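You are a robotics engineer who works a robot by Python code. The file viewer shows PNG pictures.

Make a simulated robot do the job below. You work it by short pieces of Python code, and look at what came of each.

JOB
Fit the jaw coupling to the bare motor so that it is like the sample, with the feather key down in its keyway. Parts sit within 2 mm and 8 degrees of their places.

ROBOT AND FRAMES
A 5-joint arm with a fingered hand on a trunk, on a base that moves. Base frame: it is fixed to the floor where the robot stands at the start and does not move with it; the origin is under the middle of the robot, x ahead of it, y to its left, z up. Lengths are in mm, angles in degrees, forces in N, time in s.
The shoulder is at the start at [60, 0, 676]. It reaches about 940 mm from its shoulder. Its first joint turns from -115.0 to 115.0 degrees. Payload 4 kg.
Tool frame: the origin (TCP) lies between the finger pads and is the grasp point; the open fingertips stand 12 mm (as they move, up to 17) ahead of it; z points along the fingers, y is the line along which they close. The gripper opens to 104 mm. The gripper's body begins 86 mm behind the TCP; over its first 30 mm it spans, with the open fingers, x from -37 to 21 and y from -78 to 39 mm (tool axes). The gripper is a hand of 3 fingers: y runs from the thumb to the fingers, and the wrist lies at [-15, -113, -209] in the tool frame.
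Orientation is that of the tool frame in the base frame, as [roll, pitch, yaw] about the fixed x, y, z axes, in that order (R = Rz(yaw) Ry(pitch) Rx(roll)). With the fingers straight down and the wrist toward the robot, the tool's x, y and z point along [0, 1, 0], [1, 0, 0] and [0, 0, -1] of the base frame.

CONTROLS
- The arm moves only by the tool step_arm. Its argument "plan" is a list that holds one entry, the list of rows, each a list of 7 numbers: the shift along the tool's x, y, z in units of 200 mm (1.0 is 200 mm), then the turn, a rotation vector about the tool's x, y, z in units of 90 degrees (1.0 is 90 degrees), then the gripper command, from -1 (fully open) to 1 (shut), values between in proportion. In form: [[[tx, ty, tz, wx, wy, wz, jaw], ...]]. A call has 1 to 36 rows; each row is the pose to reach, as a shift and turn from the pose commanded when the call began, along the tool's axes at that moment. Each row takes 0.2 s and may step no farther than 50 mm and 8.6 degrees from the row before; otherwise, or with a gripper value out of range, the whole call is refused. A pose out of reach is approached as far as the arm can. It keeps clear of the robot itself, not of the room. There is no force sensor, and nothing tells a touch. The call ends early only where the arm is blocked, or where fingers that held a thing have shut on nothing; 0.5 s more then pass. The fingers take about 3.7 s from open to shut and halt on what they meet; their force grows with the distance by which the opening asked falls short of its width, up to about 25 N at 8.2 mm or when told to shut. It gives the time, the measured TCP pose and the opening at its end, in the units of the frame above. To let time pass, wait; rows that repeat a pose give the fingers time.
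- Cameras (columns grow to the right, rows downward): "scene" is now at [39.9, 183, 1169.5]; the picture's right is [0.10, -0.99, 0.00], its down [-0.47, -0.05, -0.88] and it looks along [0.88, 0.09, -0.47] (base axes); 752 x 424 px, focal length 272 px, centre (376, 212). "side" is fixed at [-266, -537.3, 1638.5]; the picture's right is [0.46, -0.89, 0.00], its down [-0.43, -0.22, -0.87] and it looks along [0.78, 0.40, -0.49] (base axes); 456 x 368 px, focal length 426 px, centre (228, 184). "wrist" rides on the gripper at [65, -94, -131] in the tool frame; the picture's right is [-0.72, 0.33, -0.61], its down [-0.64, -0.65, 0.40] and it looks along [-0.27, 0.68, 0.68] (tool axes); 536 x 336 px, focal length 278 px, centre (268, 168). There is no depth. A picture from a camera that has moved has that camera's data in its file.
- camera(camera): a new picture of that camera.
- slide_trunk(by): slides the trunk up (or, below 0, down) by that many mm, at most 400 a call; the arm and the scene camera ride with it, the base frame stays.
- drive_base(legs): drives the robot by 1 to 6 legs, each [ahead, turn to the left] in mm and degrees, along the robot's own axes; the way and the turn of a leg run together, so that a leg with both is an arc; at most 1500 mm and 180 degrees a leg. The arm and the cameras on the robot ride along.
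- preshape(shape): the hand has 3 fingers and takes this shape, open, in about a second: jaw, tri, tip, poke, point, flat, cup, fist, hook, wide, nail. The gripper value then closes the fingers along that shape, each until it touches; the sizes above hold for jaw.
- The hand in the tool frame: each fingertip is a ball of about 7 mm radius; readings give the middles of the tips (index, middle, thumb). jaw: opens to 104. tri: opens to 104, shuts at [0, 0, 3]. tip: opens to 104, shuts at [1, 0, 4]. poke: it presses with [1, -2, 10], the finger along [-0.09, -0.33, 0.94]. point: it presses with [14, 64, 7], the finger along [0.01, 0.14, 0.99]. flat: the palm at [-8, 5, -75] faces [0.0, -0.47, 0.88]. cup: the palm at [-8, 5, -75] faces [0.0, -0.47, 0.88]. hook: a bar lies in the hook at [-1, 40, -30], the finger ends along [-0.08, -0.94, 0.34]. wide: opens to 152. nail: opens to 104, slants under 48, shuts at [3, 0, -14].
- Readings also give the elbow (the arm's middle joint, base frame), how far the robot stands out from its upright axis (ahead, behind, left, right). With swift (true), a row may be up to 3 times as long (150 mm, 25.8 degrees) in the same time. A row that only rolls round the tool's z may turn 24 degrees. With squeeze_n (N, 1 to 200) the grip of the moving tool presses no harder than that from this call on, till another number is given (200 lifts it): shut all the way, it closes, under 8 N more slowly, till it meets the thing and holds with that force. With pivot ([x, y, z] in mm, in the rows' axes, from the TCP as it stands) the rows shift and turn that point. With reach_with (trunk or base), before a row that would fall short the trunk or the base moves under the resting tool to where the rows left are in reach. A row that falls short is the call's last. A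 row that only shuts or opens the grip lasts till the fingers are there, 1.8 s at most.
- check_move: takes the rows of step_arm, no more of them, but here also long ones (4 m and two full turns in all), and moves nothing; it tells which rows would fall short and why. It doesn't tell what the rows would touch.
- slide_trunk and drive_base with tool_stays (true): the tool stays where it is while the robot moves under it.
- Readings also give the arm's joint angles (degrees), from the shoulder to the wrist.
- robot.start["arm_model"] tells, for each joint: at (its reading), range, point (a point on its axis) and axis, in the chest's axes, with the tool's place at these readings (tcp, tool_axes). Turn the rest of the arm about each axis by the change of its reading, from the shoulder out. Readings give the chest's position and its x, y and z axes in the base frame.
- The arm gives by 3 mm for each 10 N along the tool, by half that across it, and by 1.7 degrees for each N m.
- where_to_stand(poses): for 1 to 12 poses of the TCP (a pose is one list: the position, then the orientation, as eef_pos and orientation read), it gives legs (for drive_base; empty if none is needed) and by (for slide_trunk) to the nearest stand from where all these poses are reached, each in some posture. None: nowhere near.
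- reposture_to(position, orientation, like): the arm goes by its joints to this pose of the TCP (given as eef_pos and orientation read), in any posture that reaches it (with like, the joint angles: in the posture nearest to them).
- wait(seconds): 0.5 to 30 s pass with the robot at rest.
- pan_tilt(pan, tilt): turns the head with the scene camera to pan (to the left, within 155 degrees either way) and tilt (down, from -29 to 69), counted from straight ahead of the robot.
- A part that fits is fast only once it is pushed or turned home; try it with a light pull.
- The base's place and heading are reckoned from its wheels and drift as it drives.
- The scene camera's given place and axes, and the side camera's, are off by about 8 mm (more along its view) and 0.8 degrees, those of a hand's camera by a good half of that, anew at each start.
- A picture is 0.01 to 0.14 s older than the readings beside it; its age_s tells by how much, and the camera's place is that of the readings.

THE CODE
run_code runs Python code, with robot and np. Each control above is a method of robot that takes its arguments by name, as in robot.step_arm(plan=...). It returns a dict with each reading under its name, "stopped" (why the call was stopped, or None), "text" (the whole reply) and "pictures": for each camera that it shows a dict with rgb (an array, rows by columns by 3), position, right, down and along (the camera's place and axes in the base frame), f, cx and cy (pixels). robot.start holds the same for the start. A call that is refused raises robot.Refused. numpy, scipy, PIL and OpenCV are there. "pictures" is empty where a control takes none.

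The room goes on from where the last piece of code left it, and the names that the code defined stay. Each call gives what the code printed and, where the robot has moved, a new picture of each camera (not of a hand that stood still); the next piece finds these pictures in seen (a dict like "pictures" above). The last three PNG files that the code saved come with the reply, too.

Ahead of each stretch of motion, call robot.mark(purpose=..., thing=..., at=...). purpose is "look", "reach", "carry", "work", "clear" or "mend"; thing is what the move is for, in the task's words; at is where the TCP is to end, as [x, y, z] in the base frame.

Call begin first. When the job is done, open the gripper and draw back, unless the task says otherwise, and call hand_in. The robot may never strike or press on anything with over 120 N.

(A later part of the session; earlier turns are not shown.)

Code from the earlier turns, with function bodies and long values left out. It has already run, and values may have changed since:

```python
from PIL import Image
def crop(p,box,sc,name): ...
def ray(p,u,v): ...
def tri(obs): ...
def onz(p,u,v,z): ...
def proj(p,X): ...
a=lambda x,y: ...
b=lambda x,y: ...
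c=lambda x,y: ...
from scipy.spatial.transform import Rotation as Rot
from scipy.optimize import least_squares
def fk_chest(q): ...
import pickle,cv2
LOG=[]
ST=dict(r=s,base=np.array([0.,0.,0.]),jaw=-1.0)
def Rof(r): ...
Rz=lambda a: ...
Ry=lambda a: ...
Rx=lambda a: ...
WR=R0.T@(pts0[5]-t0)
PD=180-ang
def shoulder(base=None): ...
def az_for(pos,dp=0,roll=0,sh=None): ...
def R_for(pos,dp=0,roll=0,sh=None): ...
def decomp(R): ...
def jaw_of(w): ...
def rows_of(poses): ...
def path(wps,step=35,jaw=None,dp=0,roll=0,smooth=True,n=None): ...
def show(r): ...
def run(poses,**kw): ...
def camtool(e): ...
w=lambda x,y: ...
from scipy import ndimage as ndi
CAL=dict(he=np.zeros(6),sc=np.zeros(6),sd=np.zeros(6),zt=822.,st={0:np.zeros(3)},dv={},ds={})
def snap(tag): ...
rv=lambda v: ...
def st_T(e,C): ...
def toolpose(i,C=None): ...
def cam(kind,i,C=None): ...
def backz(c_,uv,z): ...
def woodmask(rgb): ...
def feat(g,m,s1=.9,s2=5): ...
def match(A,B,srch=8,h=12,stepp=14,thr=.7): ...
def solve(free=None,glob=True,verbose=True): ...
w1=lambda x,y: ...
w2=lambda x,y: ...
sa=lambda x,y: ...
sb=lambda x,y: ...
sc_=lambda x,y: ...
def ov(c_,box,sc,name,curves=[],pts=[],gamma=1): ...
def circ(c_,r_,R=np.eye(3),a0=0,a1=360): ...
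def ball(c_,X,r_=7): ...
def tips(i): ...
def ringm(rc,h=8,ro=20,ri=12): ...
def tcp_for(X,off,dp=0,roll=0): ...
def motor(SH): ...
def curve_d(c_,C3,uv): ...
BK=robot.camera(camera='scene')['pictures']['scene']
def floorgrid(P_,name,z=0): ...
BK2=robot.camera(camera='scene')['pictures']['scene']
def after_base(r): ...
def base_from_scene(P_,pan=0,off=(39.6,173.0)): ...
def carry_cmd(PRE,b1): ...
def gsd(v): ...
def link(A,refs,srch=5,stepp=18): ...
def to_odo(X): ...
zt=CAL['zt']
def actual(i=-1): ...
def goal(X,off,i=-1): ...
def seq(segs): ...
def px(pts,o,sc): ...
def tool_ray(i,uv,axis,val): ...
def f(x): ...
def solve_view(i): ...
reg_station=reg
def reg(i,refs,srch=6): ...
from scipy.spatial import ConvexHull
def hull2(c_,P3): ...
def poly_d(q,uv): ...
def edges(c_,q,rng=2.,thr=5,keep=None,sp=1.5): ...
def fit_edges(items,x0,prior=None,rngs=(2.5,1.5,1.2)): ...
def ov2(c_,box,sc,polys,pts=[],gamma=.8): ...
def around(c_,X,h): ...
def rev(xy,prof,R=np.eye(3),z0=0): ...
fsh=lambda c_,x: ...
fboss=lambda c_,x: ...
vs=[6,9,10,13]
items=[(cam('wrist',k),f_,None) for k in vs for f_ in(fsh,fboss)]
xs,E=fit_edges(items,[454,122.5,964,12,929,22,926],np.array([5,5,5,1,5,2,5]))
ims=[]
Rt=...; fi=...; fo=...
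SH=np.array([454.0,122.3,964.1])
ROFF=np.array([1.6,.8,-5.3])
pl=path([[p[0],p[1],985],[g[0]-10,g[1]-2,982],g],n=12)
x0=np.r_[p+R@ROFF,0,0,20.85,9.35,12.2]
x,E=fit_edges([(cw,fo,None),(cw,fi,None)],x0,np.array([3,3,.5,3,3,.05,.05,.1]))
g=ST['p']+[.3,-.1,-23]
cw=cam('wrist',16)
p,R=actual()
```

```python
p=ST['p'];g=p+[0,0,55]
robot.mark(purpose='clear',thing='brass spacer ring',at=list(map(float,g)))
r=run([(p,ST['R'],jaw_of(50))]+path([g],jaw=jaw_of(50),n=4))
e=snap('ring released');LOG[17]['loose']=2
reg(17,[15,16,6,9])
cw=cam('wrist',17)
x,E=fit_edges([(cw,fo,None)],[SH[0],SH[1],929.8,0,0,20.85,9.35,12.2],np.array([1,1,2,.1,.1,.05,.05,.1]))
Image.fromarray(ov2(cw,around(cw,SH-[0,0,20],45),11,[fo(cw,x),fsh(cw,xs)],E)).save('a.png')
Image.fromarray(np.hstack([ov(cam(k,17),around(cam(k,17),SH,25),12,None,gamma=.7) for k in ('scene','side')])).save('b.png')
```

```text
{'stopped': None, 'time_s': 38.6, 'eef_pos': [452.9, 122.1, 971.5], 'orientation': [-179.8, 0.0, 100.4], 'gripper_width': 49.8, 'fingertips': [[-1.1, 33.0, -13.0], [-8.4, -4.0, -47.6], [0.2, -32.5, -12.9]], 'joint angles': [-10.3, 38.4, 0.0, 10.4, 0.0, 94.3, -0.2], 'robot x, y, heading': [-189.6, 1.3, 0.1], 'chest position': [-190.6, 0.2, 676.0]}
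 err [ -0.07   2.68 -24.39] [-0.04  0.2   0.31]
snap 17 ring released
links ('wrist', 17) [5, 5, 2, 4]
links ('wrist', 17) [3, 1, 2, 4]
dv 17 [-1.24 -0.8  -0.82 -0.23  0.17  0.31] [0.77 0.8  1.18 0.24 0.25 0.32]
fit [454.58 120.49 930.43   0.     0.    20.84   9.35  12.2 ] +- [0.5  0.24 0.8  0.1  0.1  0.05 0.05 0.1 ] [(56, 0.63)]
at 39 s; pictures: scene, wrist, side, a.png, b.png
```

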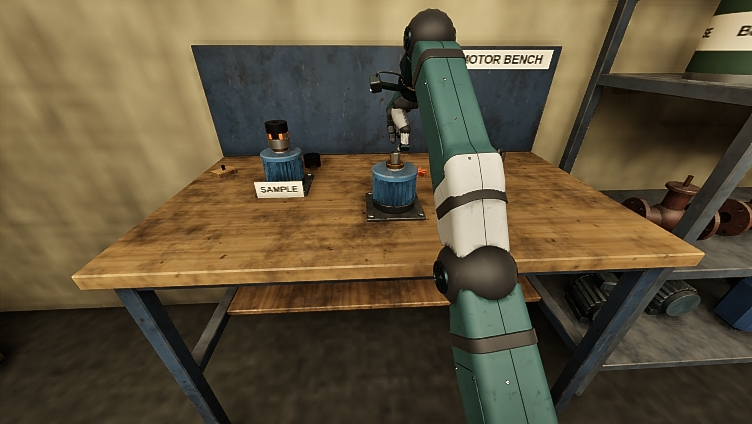

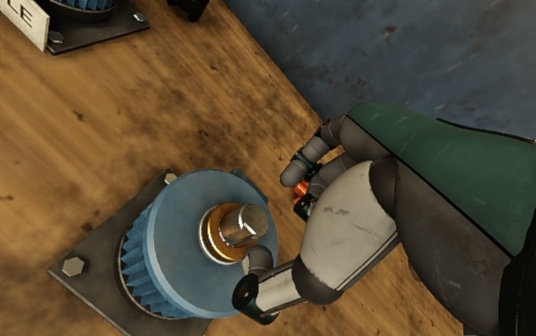

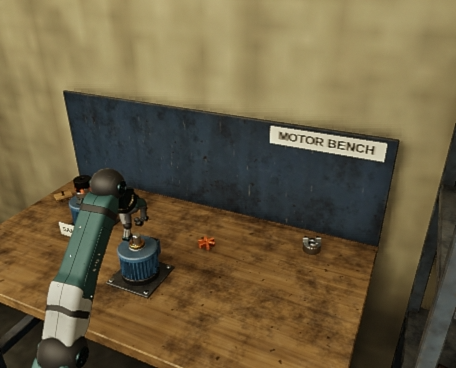

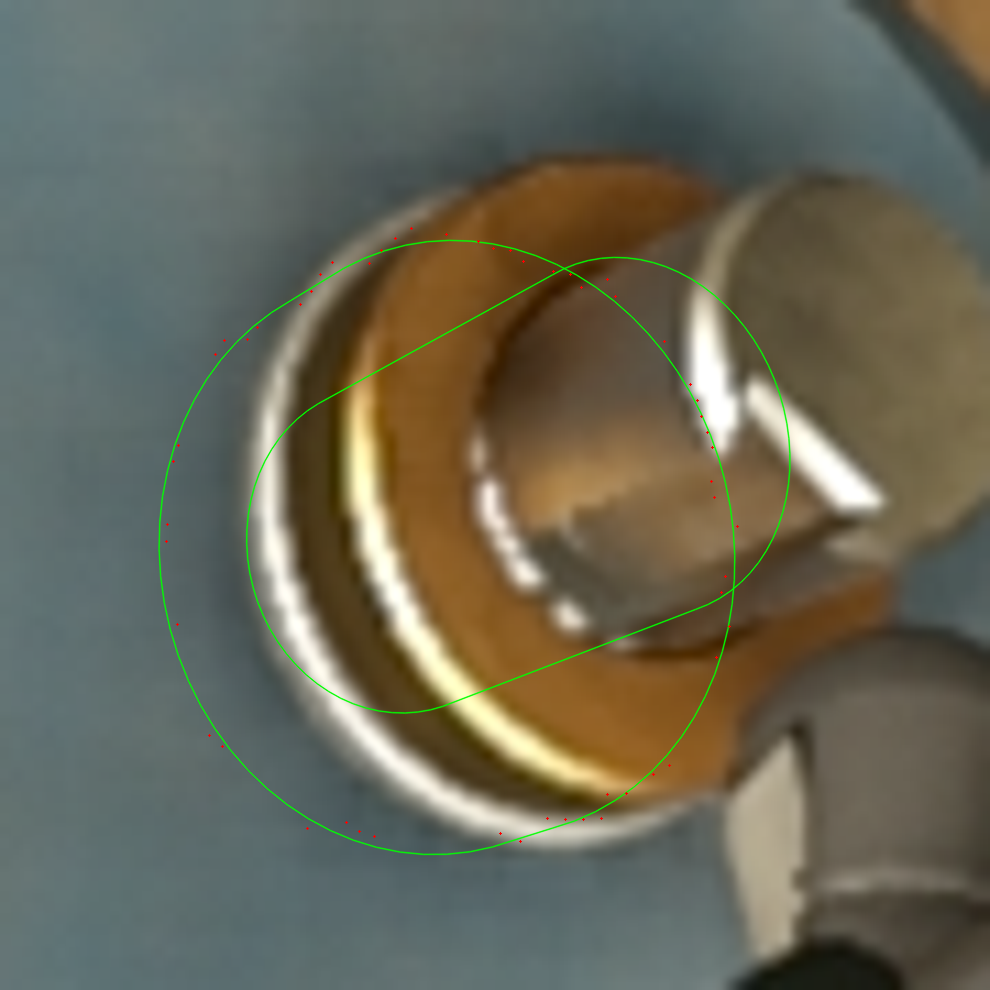

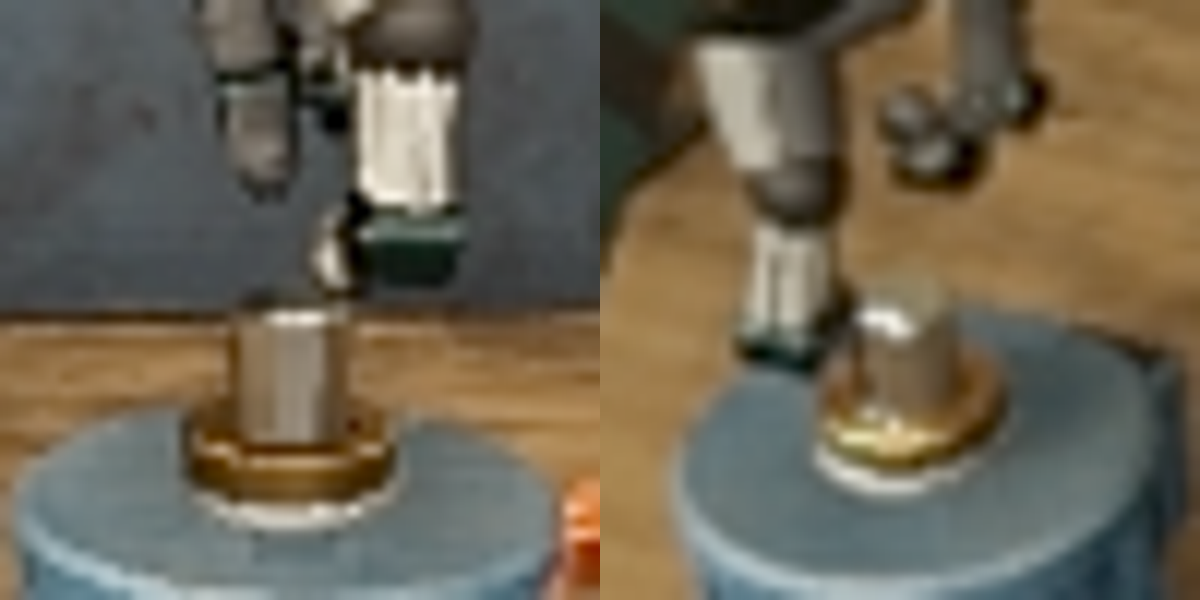

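```python
print(ST['r']['text'])
LOG[17]['cmd']=(np.array([*LOG[17]['cmd'][0][:2],973.3]),LOG[17]['cmd'][1]);CAL['dv'][17]=np.zeros(6);LOG[17]['loose']=4
reg(17,[15,16,6,9]);cw=cam('wrist',17)
x,E=fit_edges([(cw,fo,None)],[SH[0],SH[1],929.8,0,0,20.85,9.35,12.2],np.array([.3,.3,2,.1,.1,.05,.05,.1]))
def ortho(c_,X,z,half=50,sc=5,gamma=.6):
    """top view: +x up, +y left"""
    t=(np.arange(int(2*half*sc))+.5)/sc-half;G=np.stack(np.broadcast_arrays(X[0]-t[:,None],X[1]-t[None,:],z+0*t[:,None]),-1)
    q=(proj(c_,G)-.5).astype('float32');return cv2.remap((255*(c_['rgb']/255.)**gamma).astype('uint8'),q[...,0],q[...,1],cv2.INTER_CUBIC)
for P_ in (BK,BK2): LOG.append(dict(tag='head',scene=P_,st=0,base=np.zeros(3),cmd=LOG[6]['cmd']))
print(len(LOG));link(('scene',19),[('scene',0),('wrist',1),('wrist',8)],5);link(('scene',18),[('scene',0),('wrist',8)],5);solve(free=[18,19],glob=False)
KEY=np.array([675.5,659,847]);HUB=np.array([800,-272,844]);SP=np.array([665,29,832]);BL=np.array([745,385,840])
def sheet(X,views,h_mm,name,size=400,gamma=.6,curves=[],ncol=3):
    ims=[]
    for v in views:
        c_=cam(*v);h=int(np.abs(proj(c_,X+np.array([[h_mm,0,0],[0,h_mm,0],[0,0,h_mm]]))-proj(c_,X)).max())+1
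        im=cv2.resize(ov(c_,around(c_,X,h),size/(2*h),None,curves,gamma=gamma),(size,size));cv2.putText(im,f'{v} {around(c_,X,h)[0]},{around(c_,X,h)[1]} h{h}',(4,14),0,.45,(255,255,255));ims.append(im)
    while len(ims)%ncol: ims.append(ims[0]*0)
    Image.fromarray(np.vstack([np.hstack(ims[k:k+ncol]) for k in range(0,len(ims),ncol)])).save(name)
sheet(KEY-[0,0,12],[('scene',0),('scene',7),('scene',19),('side',0),('wrist',1),('wrist',0)],55,'a.png')
sheet(BL,[('wrist',1),('wrist',2),('wrist',3),('wrist',6),('scene',19),('scene',0)],40,'b.png',gamma=.45)
sheet(SP,[('scene',0),('scene',18),('side',0)],40,'c.png')
```

```text
time_s: 38.6
eef_pos: [452.9, 122.1, 971.5]
orientation: [-179.8, 0.0, 100.4]
gripper_width: 49.8
shape: nail
fingertips: [[-1.1, 33.0, -13.0], [-8.4, -4.0, -47.6], [0.2, -32.5, -12.9]]
joint angles: [-10.3, 38.4, 0.0, 10.4, 0.0, 94.3, -0.2]
elbow: [103.7, 42.1, 916.0]
out of reach, approached as far as the arm can: row 4 (row 4: the arm is stretched; short by 13.0 mm and 0.0 degrees)
joints allow a turn about the tool's z of: [0.0, 0.0]
trunk travel left (down, up): [-189.0, 801.0]
robot x, y, heading: [-189.6, 1.3, 0.1]
stands out: [711.0, 286.0, 326.0, 326.0]
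chest position: [-190.6, 0.2, 676.0]
chest axes: [[1.0, -0.0005, -0.0002], [0.0005, 1.0, -0.0001], [0.0002, 0.0001, 1.0]]
head pan, tilt: [0.0, 30.0]
links ('wrist', 17) [93, 94, 54, 46]
links ('wrist', 17) [106, 101, 60, 48]
dv 17 [-0.32  0.31 -1.75 -0.06 -0.09  0.11] [0.06 0.05 0.1  0.01 0.02 0.01]
fit [453.84 122.13 928.13  -0.    -0.01  20.85   9.35  12.2 ] +- [0.22 0.11 0.39 0.1  0.1  0.04 0.05 0.1 ] [(102, 0.12)]
20
links ('scene', 19) [173, 50, 177]
links ('scene', 18) [103, 107]
ds 18 [-2.74 -1.9   0.36 -0.01  0.02 -0.05] +- [0.22 0.27 0.19 0.02 0.03 0.02]
ds 19 [ 0.16  1.37 -1.9   0.01  0.04 -0.05] +- [0.15 0.19 0.13 0.02 0.01 0.01]
at 39 s; pictures: a.png, b.png, c.png
```

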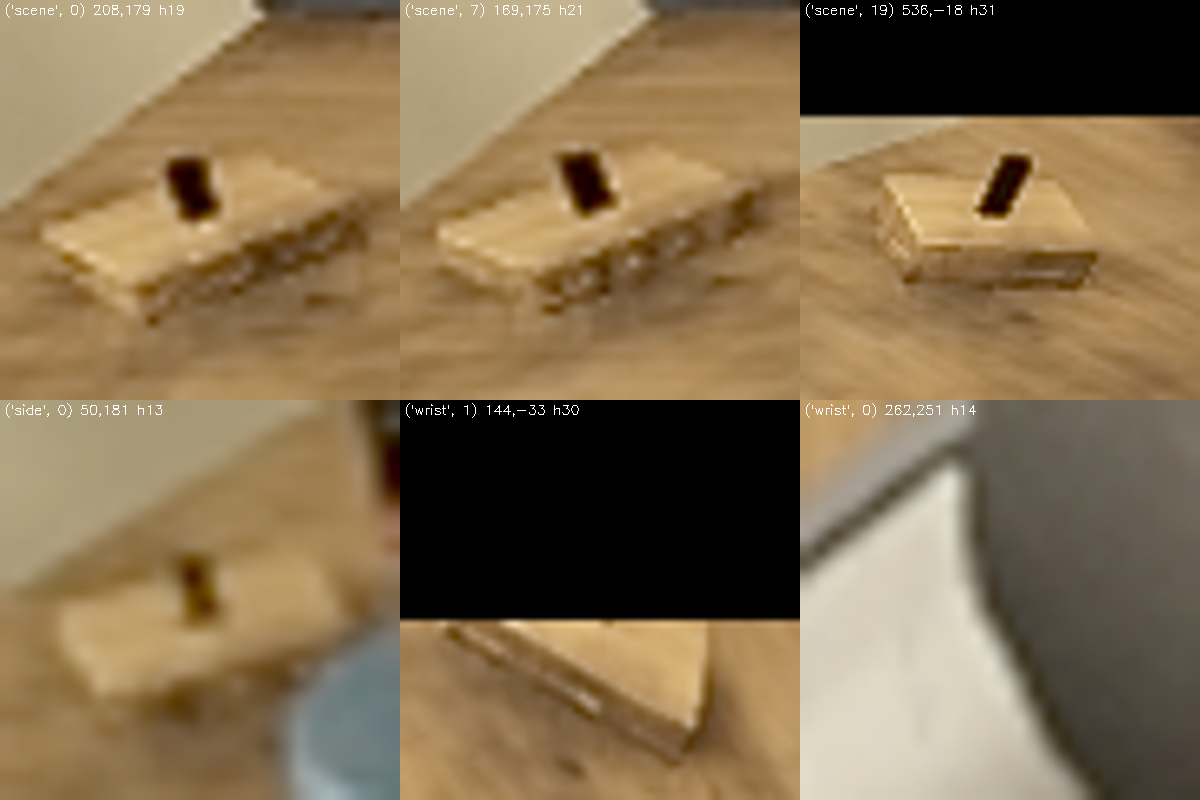

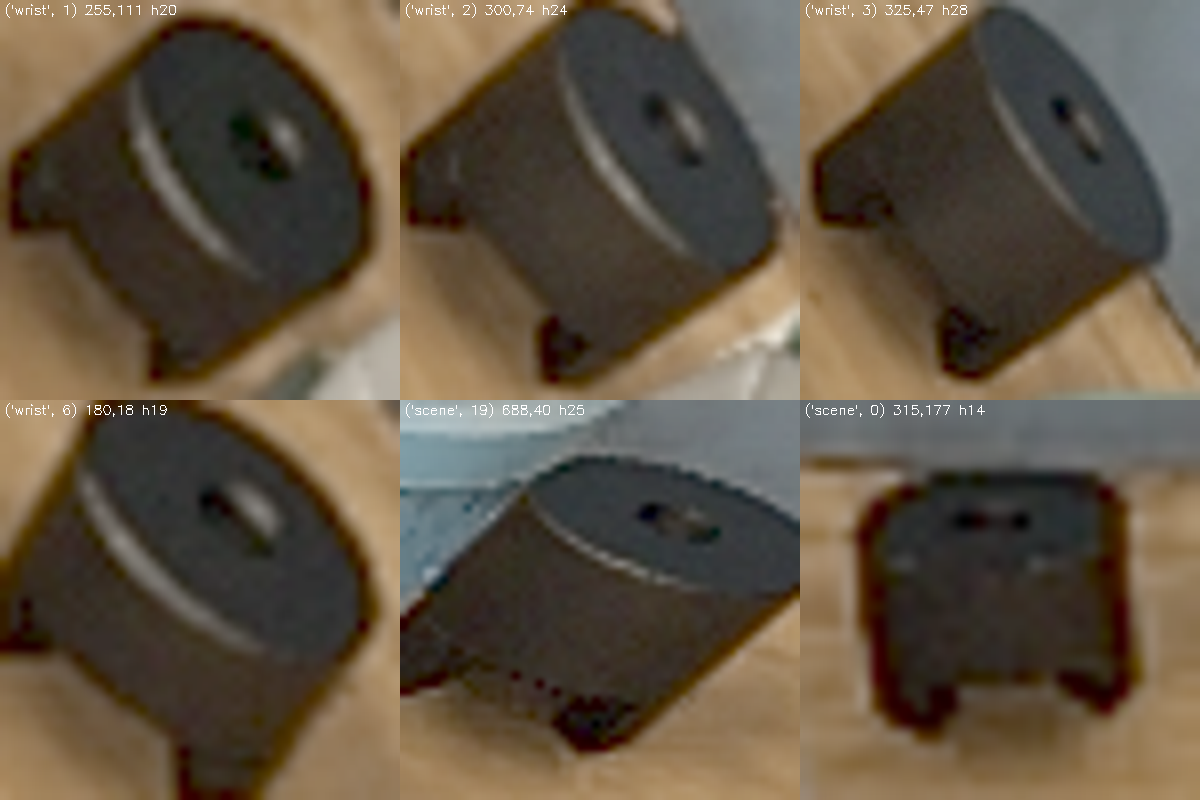

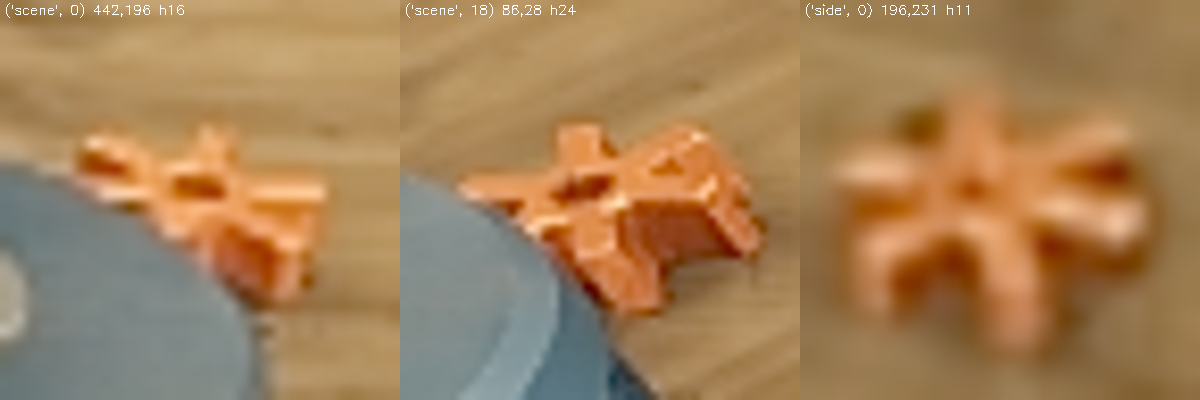

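```python
azd=lambda v:np.degrees(np.arctan2(v[1],v[0]))
c19=cam('scene',19)
Bk=backz(c19,(np.array([(883,174),(1052,180),(1098,252),(918,245)])-[800,0])*62/400+[536,-18],zt+13);print(Bk,[ (round(azd(Bk[(k+1)%4]-Bk[k]),1),round(np.linalg.norm(Bk[(k+1)%4]-Bk[k]),1)) for k in range(4)])
Bw=backz(cam('wrist',1),(np.array([(447,636),(680,762),(703,728)])-[400,400])*60/400+[144,-33],zt);print(Bw,azd(Bw[1]-Bw[0]))
c0=cam('scene',0)
Sp=backz(c0,np.array([(199,184),(326,188),(217,128),(88,138),(290,243)])*32/400+[442,196],zt+13);print(Sp,[azd(x-Sp[0]) for x in Sp[1:]])
Sp=backz(cam('side',0),(np.array([(972,190),(972,92),(1115,132),(1128,225),(1018,295),(868,255),(840,170)])-[800,0])*22/400+[196,231],zt+13);print(Sp[1:].mean(0),[azd(x-Sp[1:].mean(0)) for x in Sp[1:]])
BLt,_=tri([(cam('wrist',1),255+268*.1,111+143*.1),(cam('wrist',2),300+276*.12,74+130*.12),(cam('wrist',3),325+280*.14,47+127*.14),(cam('wrist',6),180+242*.095,18+118*.095),(cam('side',0),40+367/4,160+146/4)]);print(BLt,_)
J=backz(cam('wrist',2),np.array([(62,227),(140,370)])*.12+[300,74],zt);print([azd(x-BLt) for x in J],J)
K=backz(cam('wrist',16),px([(551,466),(668,580)],(215,155),9),964.1);print(K-SH,azd(K[1]-K[0]))
K=backz(cam('wrist',17),px([(757,380),(880,500)],around(cam('wrist',17),SH,0)[:2],11)*0+px([(757,380),(880,500)],(178,189),11),964.1);print(azd(K[1]-K[0]))
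ims=[ortho(cam('wrist',k),SH,963.5,20,14) for k in (16,17)]
Image.fromarray(np.hstack(ims)).save('a.png')
HUB,_=tri([(cam('wrist',6),385+555/22,274+500/22),(cam('side',0),295+428/25,228+370/25),(c0,540+455/25,178+330/25)]);print(HUB,_)
ims=[ortho(cam(*v),HUB,HUB[2],40,5) for v in (('wrist',6),('side',0),('scene',0))]
Image.fromarray(np.hstack(ims)).save('b.png')
c8=cam('scene',15)
print('right leg',backz(c8,[575,393],0),'left',backz(c19,[772/2,493/2],0))
print('table corners',backz(c8,[[704,251],[73,276]],zt))
print('carriage',tri([(cam('scene',18),578/2,690/2),(c19,915/2,708/2)]))
```

```text
[[660.86 696.37 832.83]
 [711.27 665.78 832.83]
 [683.34 620.92 832.83]
 [632.24 652.22 832.83]] [(np.float64(-31.3), np.float64(59.0)), (np.float64(-121.9), np.float64(52.8)), (np.float64(148.5), np.float64(59.9)), (np.float64(57.1), np.float64(52.6))]
[[637.79 652.9  819.83]
 [690.15 625.28 819.83]
 [703.81 638.73 819.83]] -27.815687561317755
[[670.94  28.57 832.83]
 [671.79   2.84 832.83]
 [696.85  20.65 832.83]
 [689.44  48.58 832.83]
 [647.48  14.54 832.83]] [np.float64(-88.10075429109767), np.float64(-16.989384600058646), np.float64(47.23482243293899), np.float64(-149.11065855407026)]
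[666.79  30.32 832.83] [np.float64(36.258770237677304), np.float64(-21.967110554868004), np.float64(-83.14568984376454), np.float64(-140.57094423076444), np.float64(158.25984510703486), np.float64(102.45935877543391)]
[746.   387.03 858.28] [0.8 0.9 0.2 0.8 2.7]
[np.float64(149.8844734409115), np.float64(-115.59816330282491)] [[735.07 393.37 819.83]
 [735.22 364.52 819.83]]
[[-7.53  5.03  0.  ]
 [-6.38 -5.71  0.  ]] -83.89449575999151
-85.72936508491426
[ 794.33 -271.19  845.38] [1.5 0.8 1.2]
right leg [ 408.36 -619.85    0.  ] left [246.67 658.96   0.  ]
table corners [[ 275.46 -488.08  819.83]
 [ 202.47  705.04  819.83]]
carriage (array([132.51, 194.92, 538.82]), array([0.2, 0.2]))
at 39 s; pictures: a.png, b.png
```

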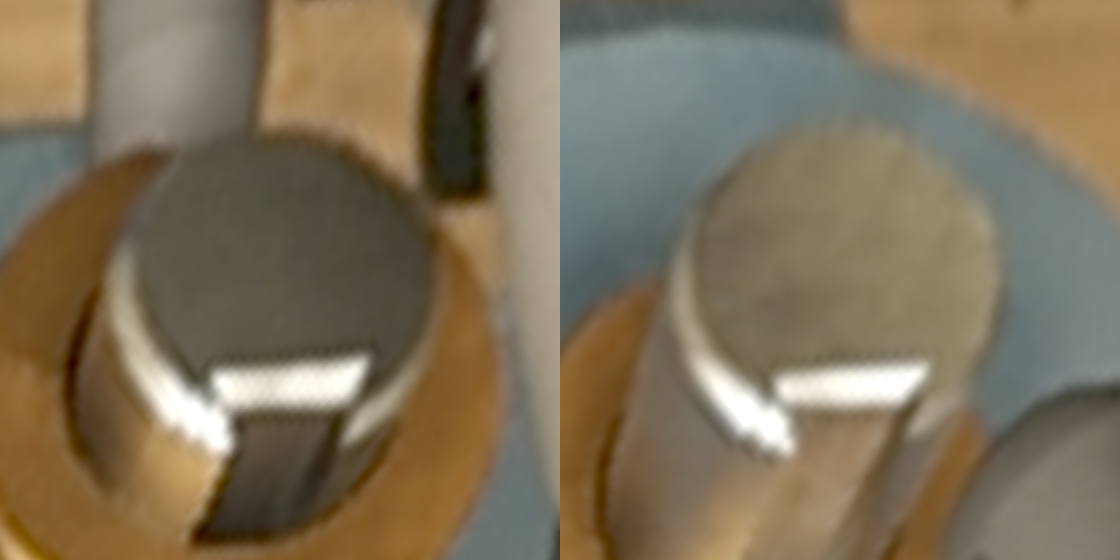

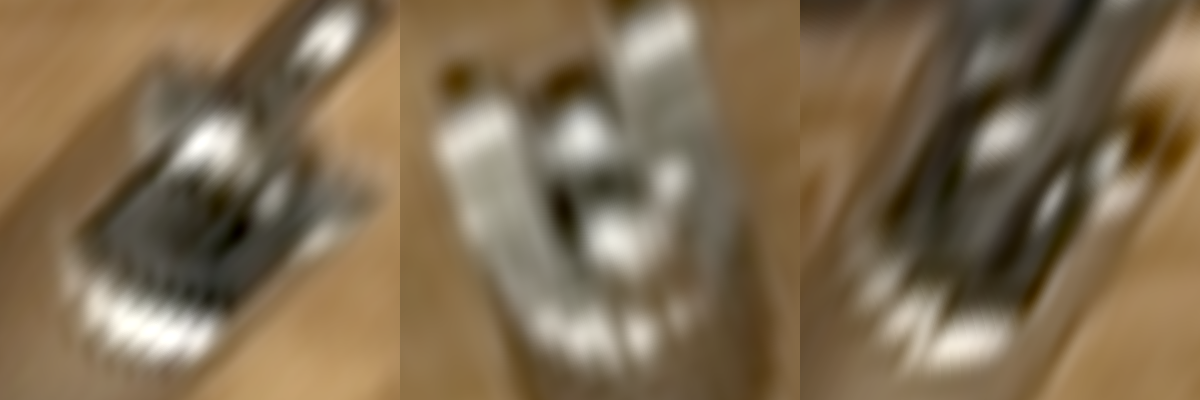

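```python
robot.mark(purpose='reach',thing='steel coupling hub',at=[795,-271,836])
r=robot.slide_trunk(by=400,tool_stays=True);print(r['text']);ST['r']=r
def resync(r):
    """commanded pose from the readings (mean of TCP reading and joint model)"""
    ST['r']=r;b=ST['base'];t,R,_=fk_chest(r['joint angles'])
    pj=Rz(b[2])@t+[b[0],b[1],r['chest position'][2]];pe=np.array(r['eef_pos'])
    print('resync',pj,pe,decomp(Rz(b[2])@R),decomp(Rof(r)))
    ST['p']=(pj+pe)/2+[0,0,.7];ST['R']=R_for(ST['p'])
resync(r);print(decomp(ST['R']))
pl=path([ST['p']+[15,-25,35],[560,-268,950]],n=12,jaw=-1)
print(robot.check_move(plan=[rows_of(pl)])['text'])
```

```text
time_s: 39.3
eef_pos: [452.7, 122.2, 971.5]
orientation: [-179.8, 0.0, 100.4]
gripper_width: 49.8
shape: nail
fingertips: [[-1.1, 33.0, -13.0], [-8.4, -4.0, -47.6], [0.2, -32.5, -12.9]]
joint angles: [-10.3, 42.4, 0.0, 3.0, 0.0, 97.8, -0.2]
elbow: [121.4, 46.6, 904.9]
out of reach, approached as far as the arm can: row 1
trunk travel left (down, up): [-193.0, 797.0]
robot x, y, heading: [-189.6, 1.3, 0.1]
stands out: [711.0, 286.0, 326.0, 326.0]
chest position: [-191.3, 0.3, 679.4]
chest axes: [[1.0, -0.0005, 0.0], [0.0005, 1.0, -0.0001], [0.0, 0.0001, 1.0]]
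head pan, tilt: [0.0, 30.0]
resync [451.82 120.86 970.85] [452.7 122.2 971.5] (np.float64(10.277587388331689), np.float64(0.19396803629169312), np.float64(-0.19137277197291724)) (np.float64(10.400000000000002), np.float64(0.19999999999998863), np.float64(7.951386703658792e-16))
(np.float64(10.302677279318559), np.float64(0.0), np.float64(-7.951386703658792e-16))
would fall short: row 1, 2, 3, 4, 5, 6, 7, 8, 9, 10, 11, 12 (row 1: the arm is stretched; short by 21.0 mm and 1.0 degrees; the last pose is in reach with the trunk moved by 200.0 mm; with reach_with the robot looks for a place from which the rows are in reach)
fingertips at the last pose, as now bent (base frame): [[590.0, -280.0, 963.0], [553.0, -275.0, 997.0], [530.0, -255.0, 963.0]]
at 39 s; pictures: scene, wrist, side
```

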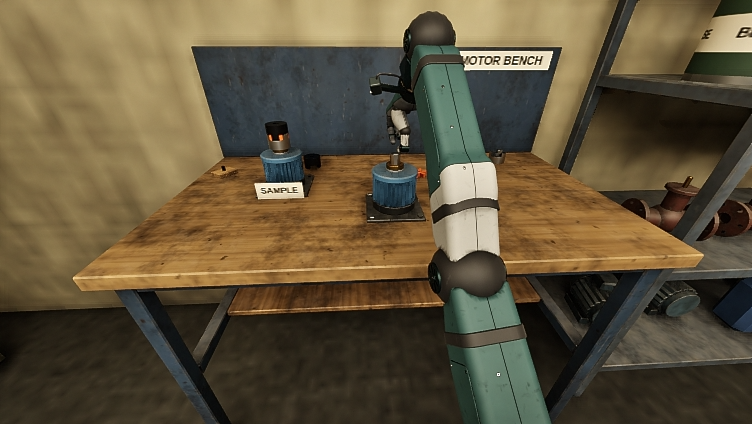

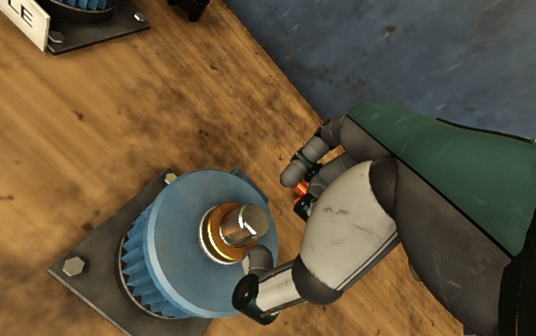

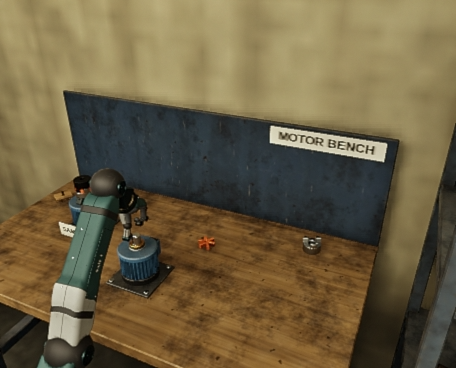

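```python
r=robot.slide_trunk(by=100);show(r);resync(r)
pl=path([[540,-262,975]],n=11,jaw=-1)
t=robot.check_move(plan=[rows_of(pl)])['text'];print(t)
if t.startswith('every'):
    r=run(pl);print(r['text'])
```

```text
{'stopped': None, 'time_s': 41.1, 'eef_pos': [451.5, 121.4, 1071.7], 'orientation': [-179.8, 0.0, 100.5], 'gripper_width': 49.8, 'fingertips': [[-1.1, 33.0, -13.0], [-8.4, -4.0, -47.6], [0.2, -32.5, -12.9]], 'joint angles': [-10.4, 42.6, 0.0, 2.6, 0.0, 98.0, -0.2], 'robot x, y, heading': [-189.6, 1.3, 0.1], 'chest position': [-190.9, 0.6, 779.7]}
resync [ 451.44  121.85 1071.04] [ 451.5  121.4 1071.7] (np.float64(10.377584985227513), np.float64(0.19395819915982315), np.float64(-0.19137577252571586)) (np.float64(10.500000000000014), np.float64(0.19999999999998863), np.float64(-7.951386703658792e-16))
would fall short: row 2, 3, 4, 5, 6, 8, 9, 10, 11 (row 2: joint 3 at its end (1 is at the shoulder); short by 30.0 mm and 3.0 degrees; the last pose is in reach with the trunk moved by 200.0 mm; with reach_with the robot looks for a place from which the rows are in reach)
fingertips at the last pose, as now bent (base frame): [[570.0, -274.0, 988.0], [534.0, -269.0, 1022.0], [510.0, -250.0, 988.0]]
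at 41 s; pictures: scene, wrist, side
```

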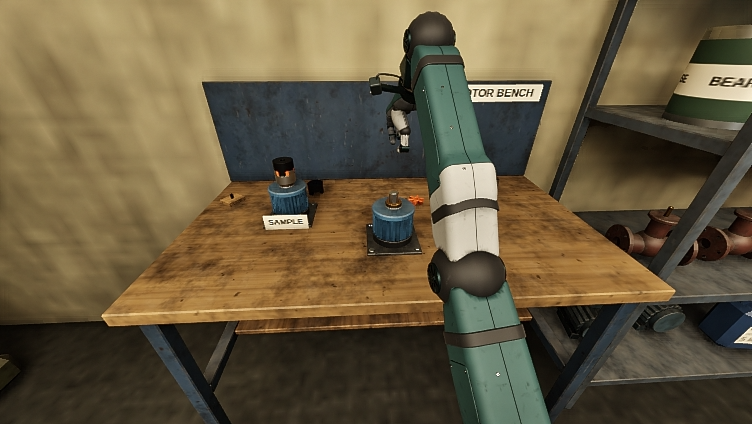

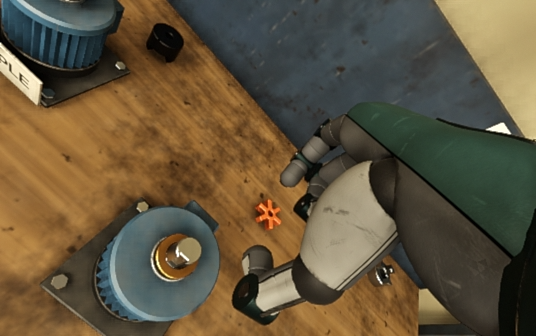

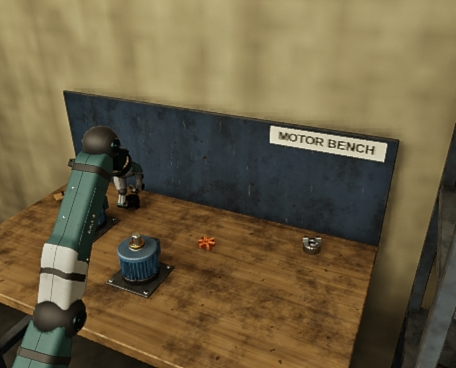

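```python
e=snap('high over motor');i=len(LOG)-1;e['loose']=3;reg(i,[1,6,8,15,('scene',0)])
def ik(p,R,zs=None,base=None):
    b=ST['base'] if base is None else base;zs=zs or ST['r']['chest position'][2]
    az,dp,ro=decomp(R);w_=p+R@WR;r_=(w_[:2]-shoulder(b))@[np.cos(np.radians(az)),np.sin(np.radians(az))];h=w_[2]-zs;d=np.hypot(r_,h);l1,l2=341.4,356.6
    if d>l1+l2: return None
    A=np.degrees(np.arccos((l1*l1+d*d-l2*l2)/(2*l1*d)));I=np.degrees(np.arccos((l1*l1+l2*l2-d*d)/(2*l1*l2)))
    j2=90-np.degrees(np.arctan2(h,r_))-A-6.28;j4=180-I+12.28
    return np.array([b[2]-az,j2,0,j4,0,PD+dp-j2-j4,ro])
g=np.array([480,-250,975.]);R=R_for(g);q=ik(g,R);print(q)
r=robot.reposture_to(position=g.tolist(),orientation=Rot.from_matrix(R).as_euler('xyz',degrees=True).tolist(),like=q.tolist());show(r)
ST['p'],ST['R'],ST['r']=g,R,r
r=robot.slide_trunk(by=296,tool_stays=True);print(r['text']);ST['r']=r
```

```text
snap 20 high over motor
links ('wrist', 20) [22, 63, 54, 54, 18]
links ('wrist', 20) [21, 66, 57, 58, 14]
dv 20 [ 0.65 -1.92 -0.63 -0.06 -0.04 -0.11] [0.18 0.16 0.23 0.03 0.05 0.01]
[23.53 33.98  0.   38.2   0.   70.83  0.  ]
{'stopped': None, 'time_s': 42.9, 'eef_pos': [480.4, -248.8, 974.6], 'orientation': [-180.0, -0.1, 66.4], 'gripper_width': 49.8, 'fingertips': [[-1.1, 33.0, -13.0], [-8.4, -4.0, -47.6], [0.2, -32.5, -12.9]], 'joint angles': [23.5, 33.8, 0.0, 38.7, 0.0, 70.5, 0.1], 'robot x, y, heading': [-189.6, 1.3, 0.1], 'chest position': [-190.9, 0.6, 780.1]}
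time_s: 45.8
eef_pos: [481.0, -249.7, 975.1]
orientation: [-180.0, 0.0, 66.4]
gripper_width: 49.8
shape: nail
fingertips: [[-1.1, 33.0, -13.0], [-8.4, -4.0, -47.6], [0.2, -32.5, -12.9]]
joint angles: [23.5, 31.7, 0.0, 45.3, 0.0, 66.0, 0.1]
elbow: [60.9, -84.6, 1066.5]
out of reach, approached as far as the arm can: row 1
trunk travel left (down, up): [-311.0, 679.0]
robot x, y, heading: [-189.6, 1.3, 0.1]
stands out: [739.0, 286.0, 326.0, 326.0]
chest position: [-191.5, -0.6, 797.7]
chest axes: [[1.0, -0.0005, 0.0], [0.0005, 1.0, 0.0], [0.0, 0.0, 1.0]]
head pan, tilt: [0.0, 30.0]
at 46 s; pictures: scene, wrist, side
```

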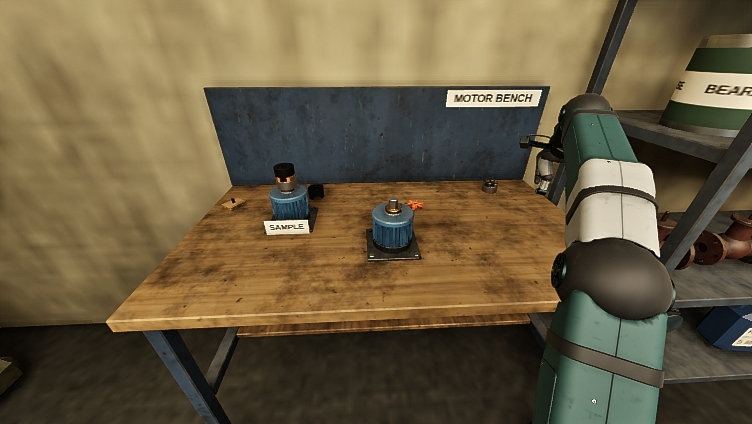

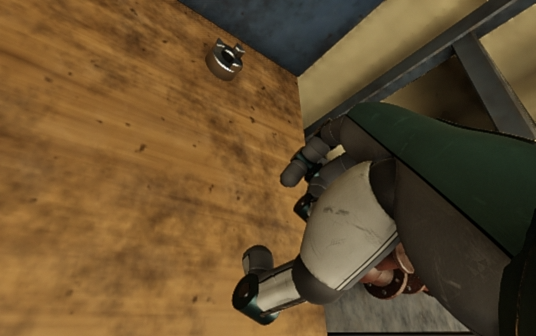

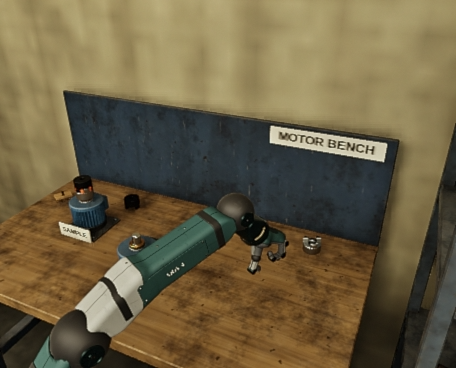

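```python
e=snap('toward hub');i=len(LOG)-1;e['loose']=3;reg(i,[('scene',0),('scene',7),('side',0),6,20])
def trunk(by):
    z0=robot.camera(camera='scene')['pictures']['scene']['position'][2]
    r=robot.slide_trunk(by=by);show(r);ST['r']=r
    z1=robot.camera(camera='scene')['pictures']['scene']['position'][2];ST['p']=ST['p']+[0,0,z1-z0]
def drive(legs):
    PRE=(ST['p'].copy(),ST['R'].copy(),ST['base'].copy())
    Rs,ts=st_T(dict(st=ST['st'],base=ST['base']),CAL)
    r=robot.drive_base(legs=legs);after_base(r)
    if r['stopped']: print(r['text'])
    ST['base']=base_from_scene(robot.camera(camera='scene')['pictures']['scene']);print('base',ST['base'])
    b=np.array([*ST['base'][:2],0]);CAL['st'][ST['st']][:2]=(Rs@b+ts-b)[:2]
    ST['p'],ST['R']=carry_cmd(PRE,ST['base']);print('cmd',ST['p'],decomp(ST['R']));return r
robot.mark(purpose='reach',thing='steel coupling hub',at=[795,-271,836])
trunk(165)
r=robot.preshape(shape='jaw');ST['jaw']=-1.
r=drive([[215,0]])
e=snap('hub station');i=len(LOG)-1;e['loose']=3
reg_station(i,[21,('scene',0),('scene',7),('side',0)],srch=8,scene=[('scene',0),('wrist',8)])
sheet(HUB,[('wrist',21),('wrist',22)],40,'a.png',size=600,ncol=2)
```

```text
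snap 21 toward hub
links ('wrist', 21) [54, 24, 42, 7, 1]
links ('wrist', 21) [48, 24, 42, 10, 6]
dv 21 [ 0.62 -0.87 -0.44 -0.04 -0.16 -0.3 ] [0.24 0.27 0.37 0.07 0.09 0.04]
{'stopped': None, 'time_s': 48.3, 'eef_pos': [481.2, -250.0, 1137.8], 'orientation': [-180.0, 0.0, 66.4], 'gripper_width': 49.8, 'fingertips': [[-1.1, 33.0, -13.0], [-8.4, -4.0, -47.6], [0.2, -32.5, -12.9]], 'joint angles': [23.6, 31.6, 0.0, 45.5, 0.0, 65.8, 0.0], 'robot x, y, heading': [-189.6, 1.3, 0.1], 'chest position': [-191.6, 0.6, 963.0]}
base [24.4  0.4  0. ] chest [ 20.3   1.  963.1] -0.022918310582923086
{'stopped': None, 'time_s': 51.0, 'eef_pos': [692.9, -248.9, 1139.3], 'orientation': [179.9, 0.0, 66.4], 'gripper_width': 99.0, 'fingertips': [[5.9, 58.0, 2.6], [-11.0, 58.9, 3.8], [0.8, -58.2, 2.3]], 'joint angles': [23.6, 31.7, 0.0, 45.3, 0.0, 66.0, 0.0], 'robot x, y, heading': [24.4, 0.4, 0.0], 'chest position': [20.3, 1.0, 963.1]}
base [21.13  0.51 -0.02]
cmd [ 692.54 -249.54 1139.7 ] (np.float64(-23.551481874115126), np.float64(0.0), np.float64(0.0))
snap 22 hub station
links ('wrist', 22) [57, 2, 3, 9]
links ('scene', 22) [199, 74]
links ('wrist', 22) [64, 4, 0, 8]
links ('scene', 22) [218, 89]
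ds 22 [-0.06  0.36 -0.17  0.    0.01  0.04] +- [0.66 0.4  0.57 0.03 0.08 0.05]
dv 22 [ 0.98 -0.17  0.12 -0.05 -0.15 -0.2 ] +- [0.94 0.98 0.3  0.13 0.16 0.1 ]
st 2 [ 3.65 -0.94 -0.05] +- [0.7  0.74 0.09]
at 51 s; pictures: scene, wrist, side, a.png
```

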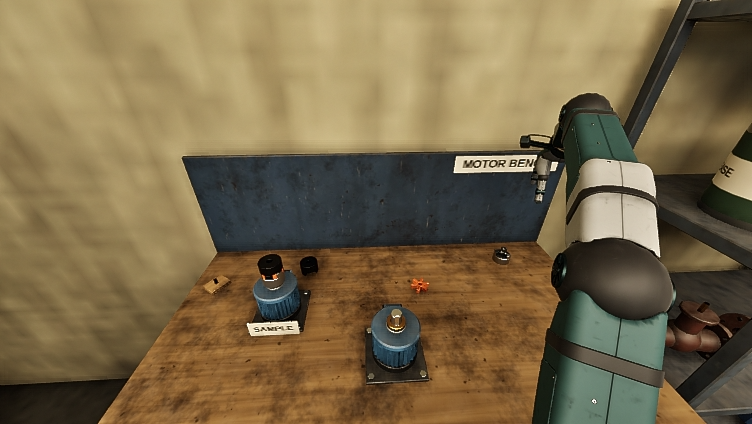

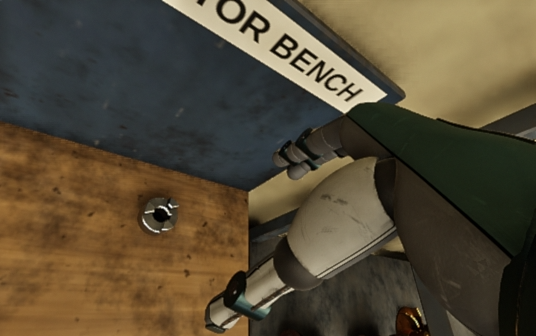

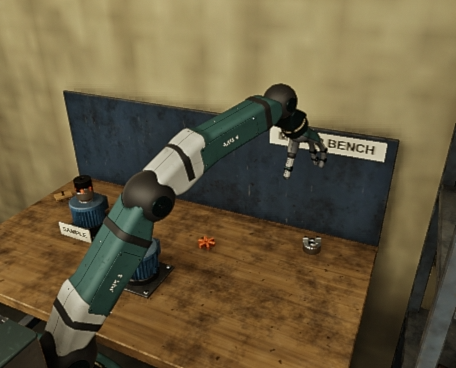

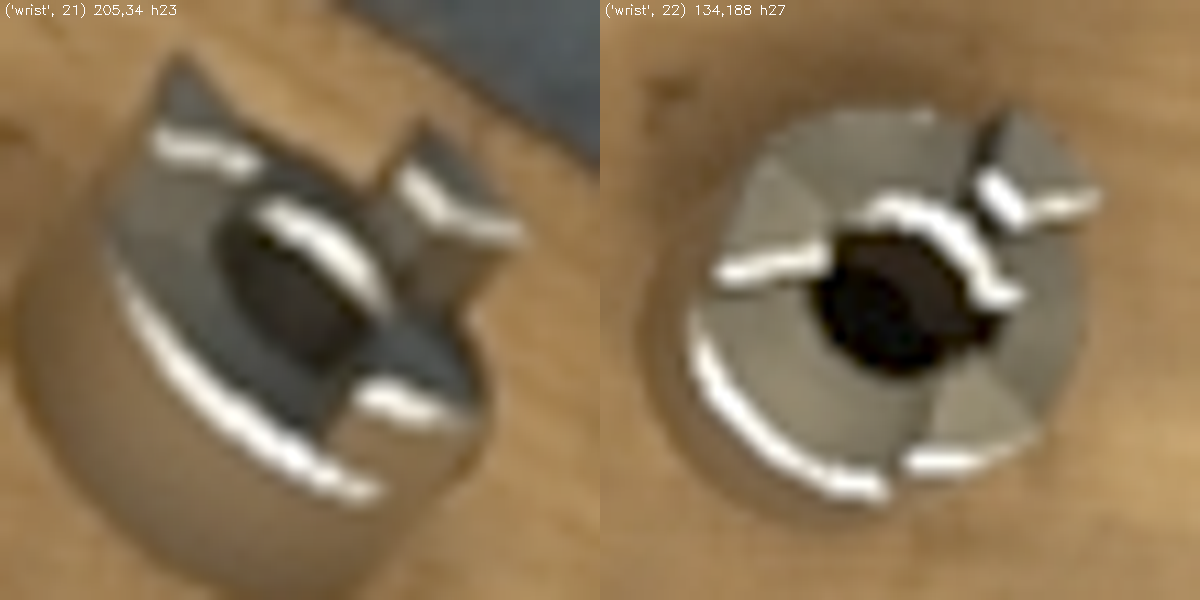

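```python
HUB,_=tri([(cam('wrist',21),205+295*46/600,34+280*46/600),(cam('wrist',22),134+300*54/600,188+288*54/600)]);print(HUB,_)
g=goal([HUB[0],HUB[1],895],[-2,4,0])
pl=path([g],jaw=jaw_of(76),n=9);print(robot.check_move(plan=[rows_of(pl)])['text'])
r=run(pl)
e=snap('over hub');i=len(LOG)-1;e['loose']=3;reg(i,[21,22,('side',0)])
cw=cam('wrist',i);ov(cw,around(cw,HUB,55),9,'a.png',gamma=.75);print(around(cw,HUB,55))
Image.fromarray(np.hstack([ortho(cw,HUB,zt+24,35,10,.75),ortho(cw,HUB,zt+36,35,10,.75)])).save('b.png')
```

```text
[ 796.02 -270.42  845.63] [0.9 0.9]
every row is in reach
fingertips at the last pose, as now bent (base frame): [[846.0, -282.0, 891.0], [840.0, -298.0, 890.0], [735.0, -243.0, 892.0]]
{'stopped': None, 'time_s': 53.3, 'eef_pos': [788.2, -265.6, 895.4], 'orientation': [-179.9, -0.2, 67.9], 'gripper_width': 77.1, 'fingertips': [[6.0, 45.1, 3.8], [-11.4, 44.6, 4.0], [1.0, -45.5, 2.2]], 'joint angles': [21.8, 51.1, 0.0, 51.8, 0.0, 40.2, 0.3], 'robot x, y, heading': [24.2, 0.4, 0.0], 'chest position': [20.5, 0.9, 963.1]}
 err [-0.47 -0.31  0.53] [ 0.22  0.02 -0.37]
snap 23 over hub
links ('wrist', 23) [1, 8, 1]
links ('wrist', 23) [3, 8, 0]
dv 23 [ 0.04 -0.04  0.48  0.08 -0.06 -0.44] [0.61 0.52 1.01 0.38 0.42 0.22]
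(np.int64(173), np.int64(178), np.int64(283), np.int64(288))
at 53 s; pictures: scene, wrist, side, a.png, b.png
```

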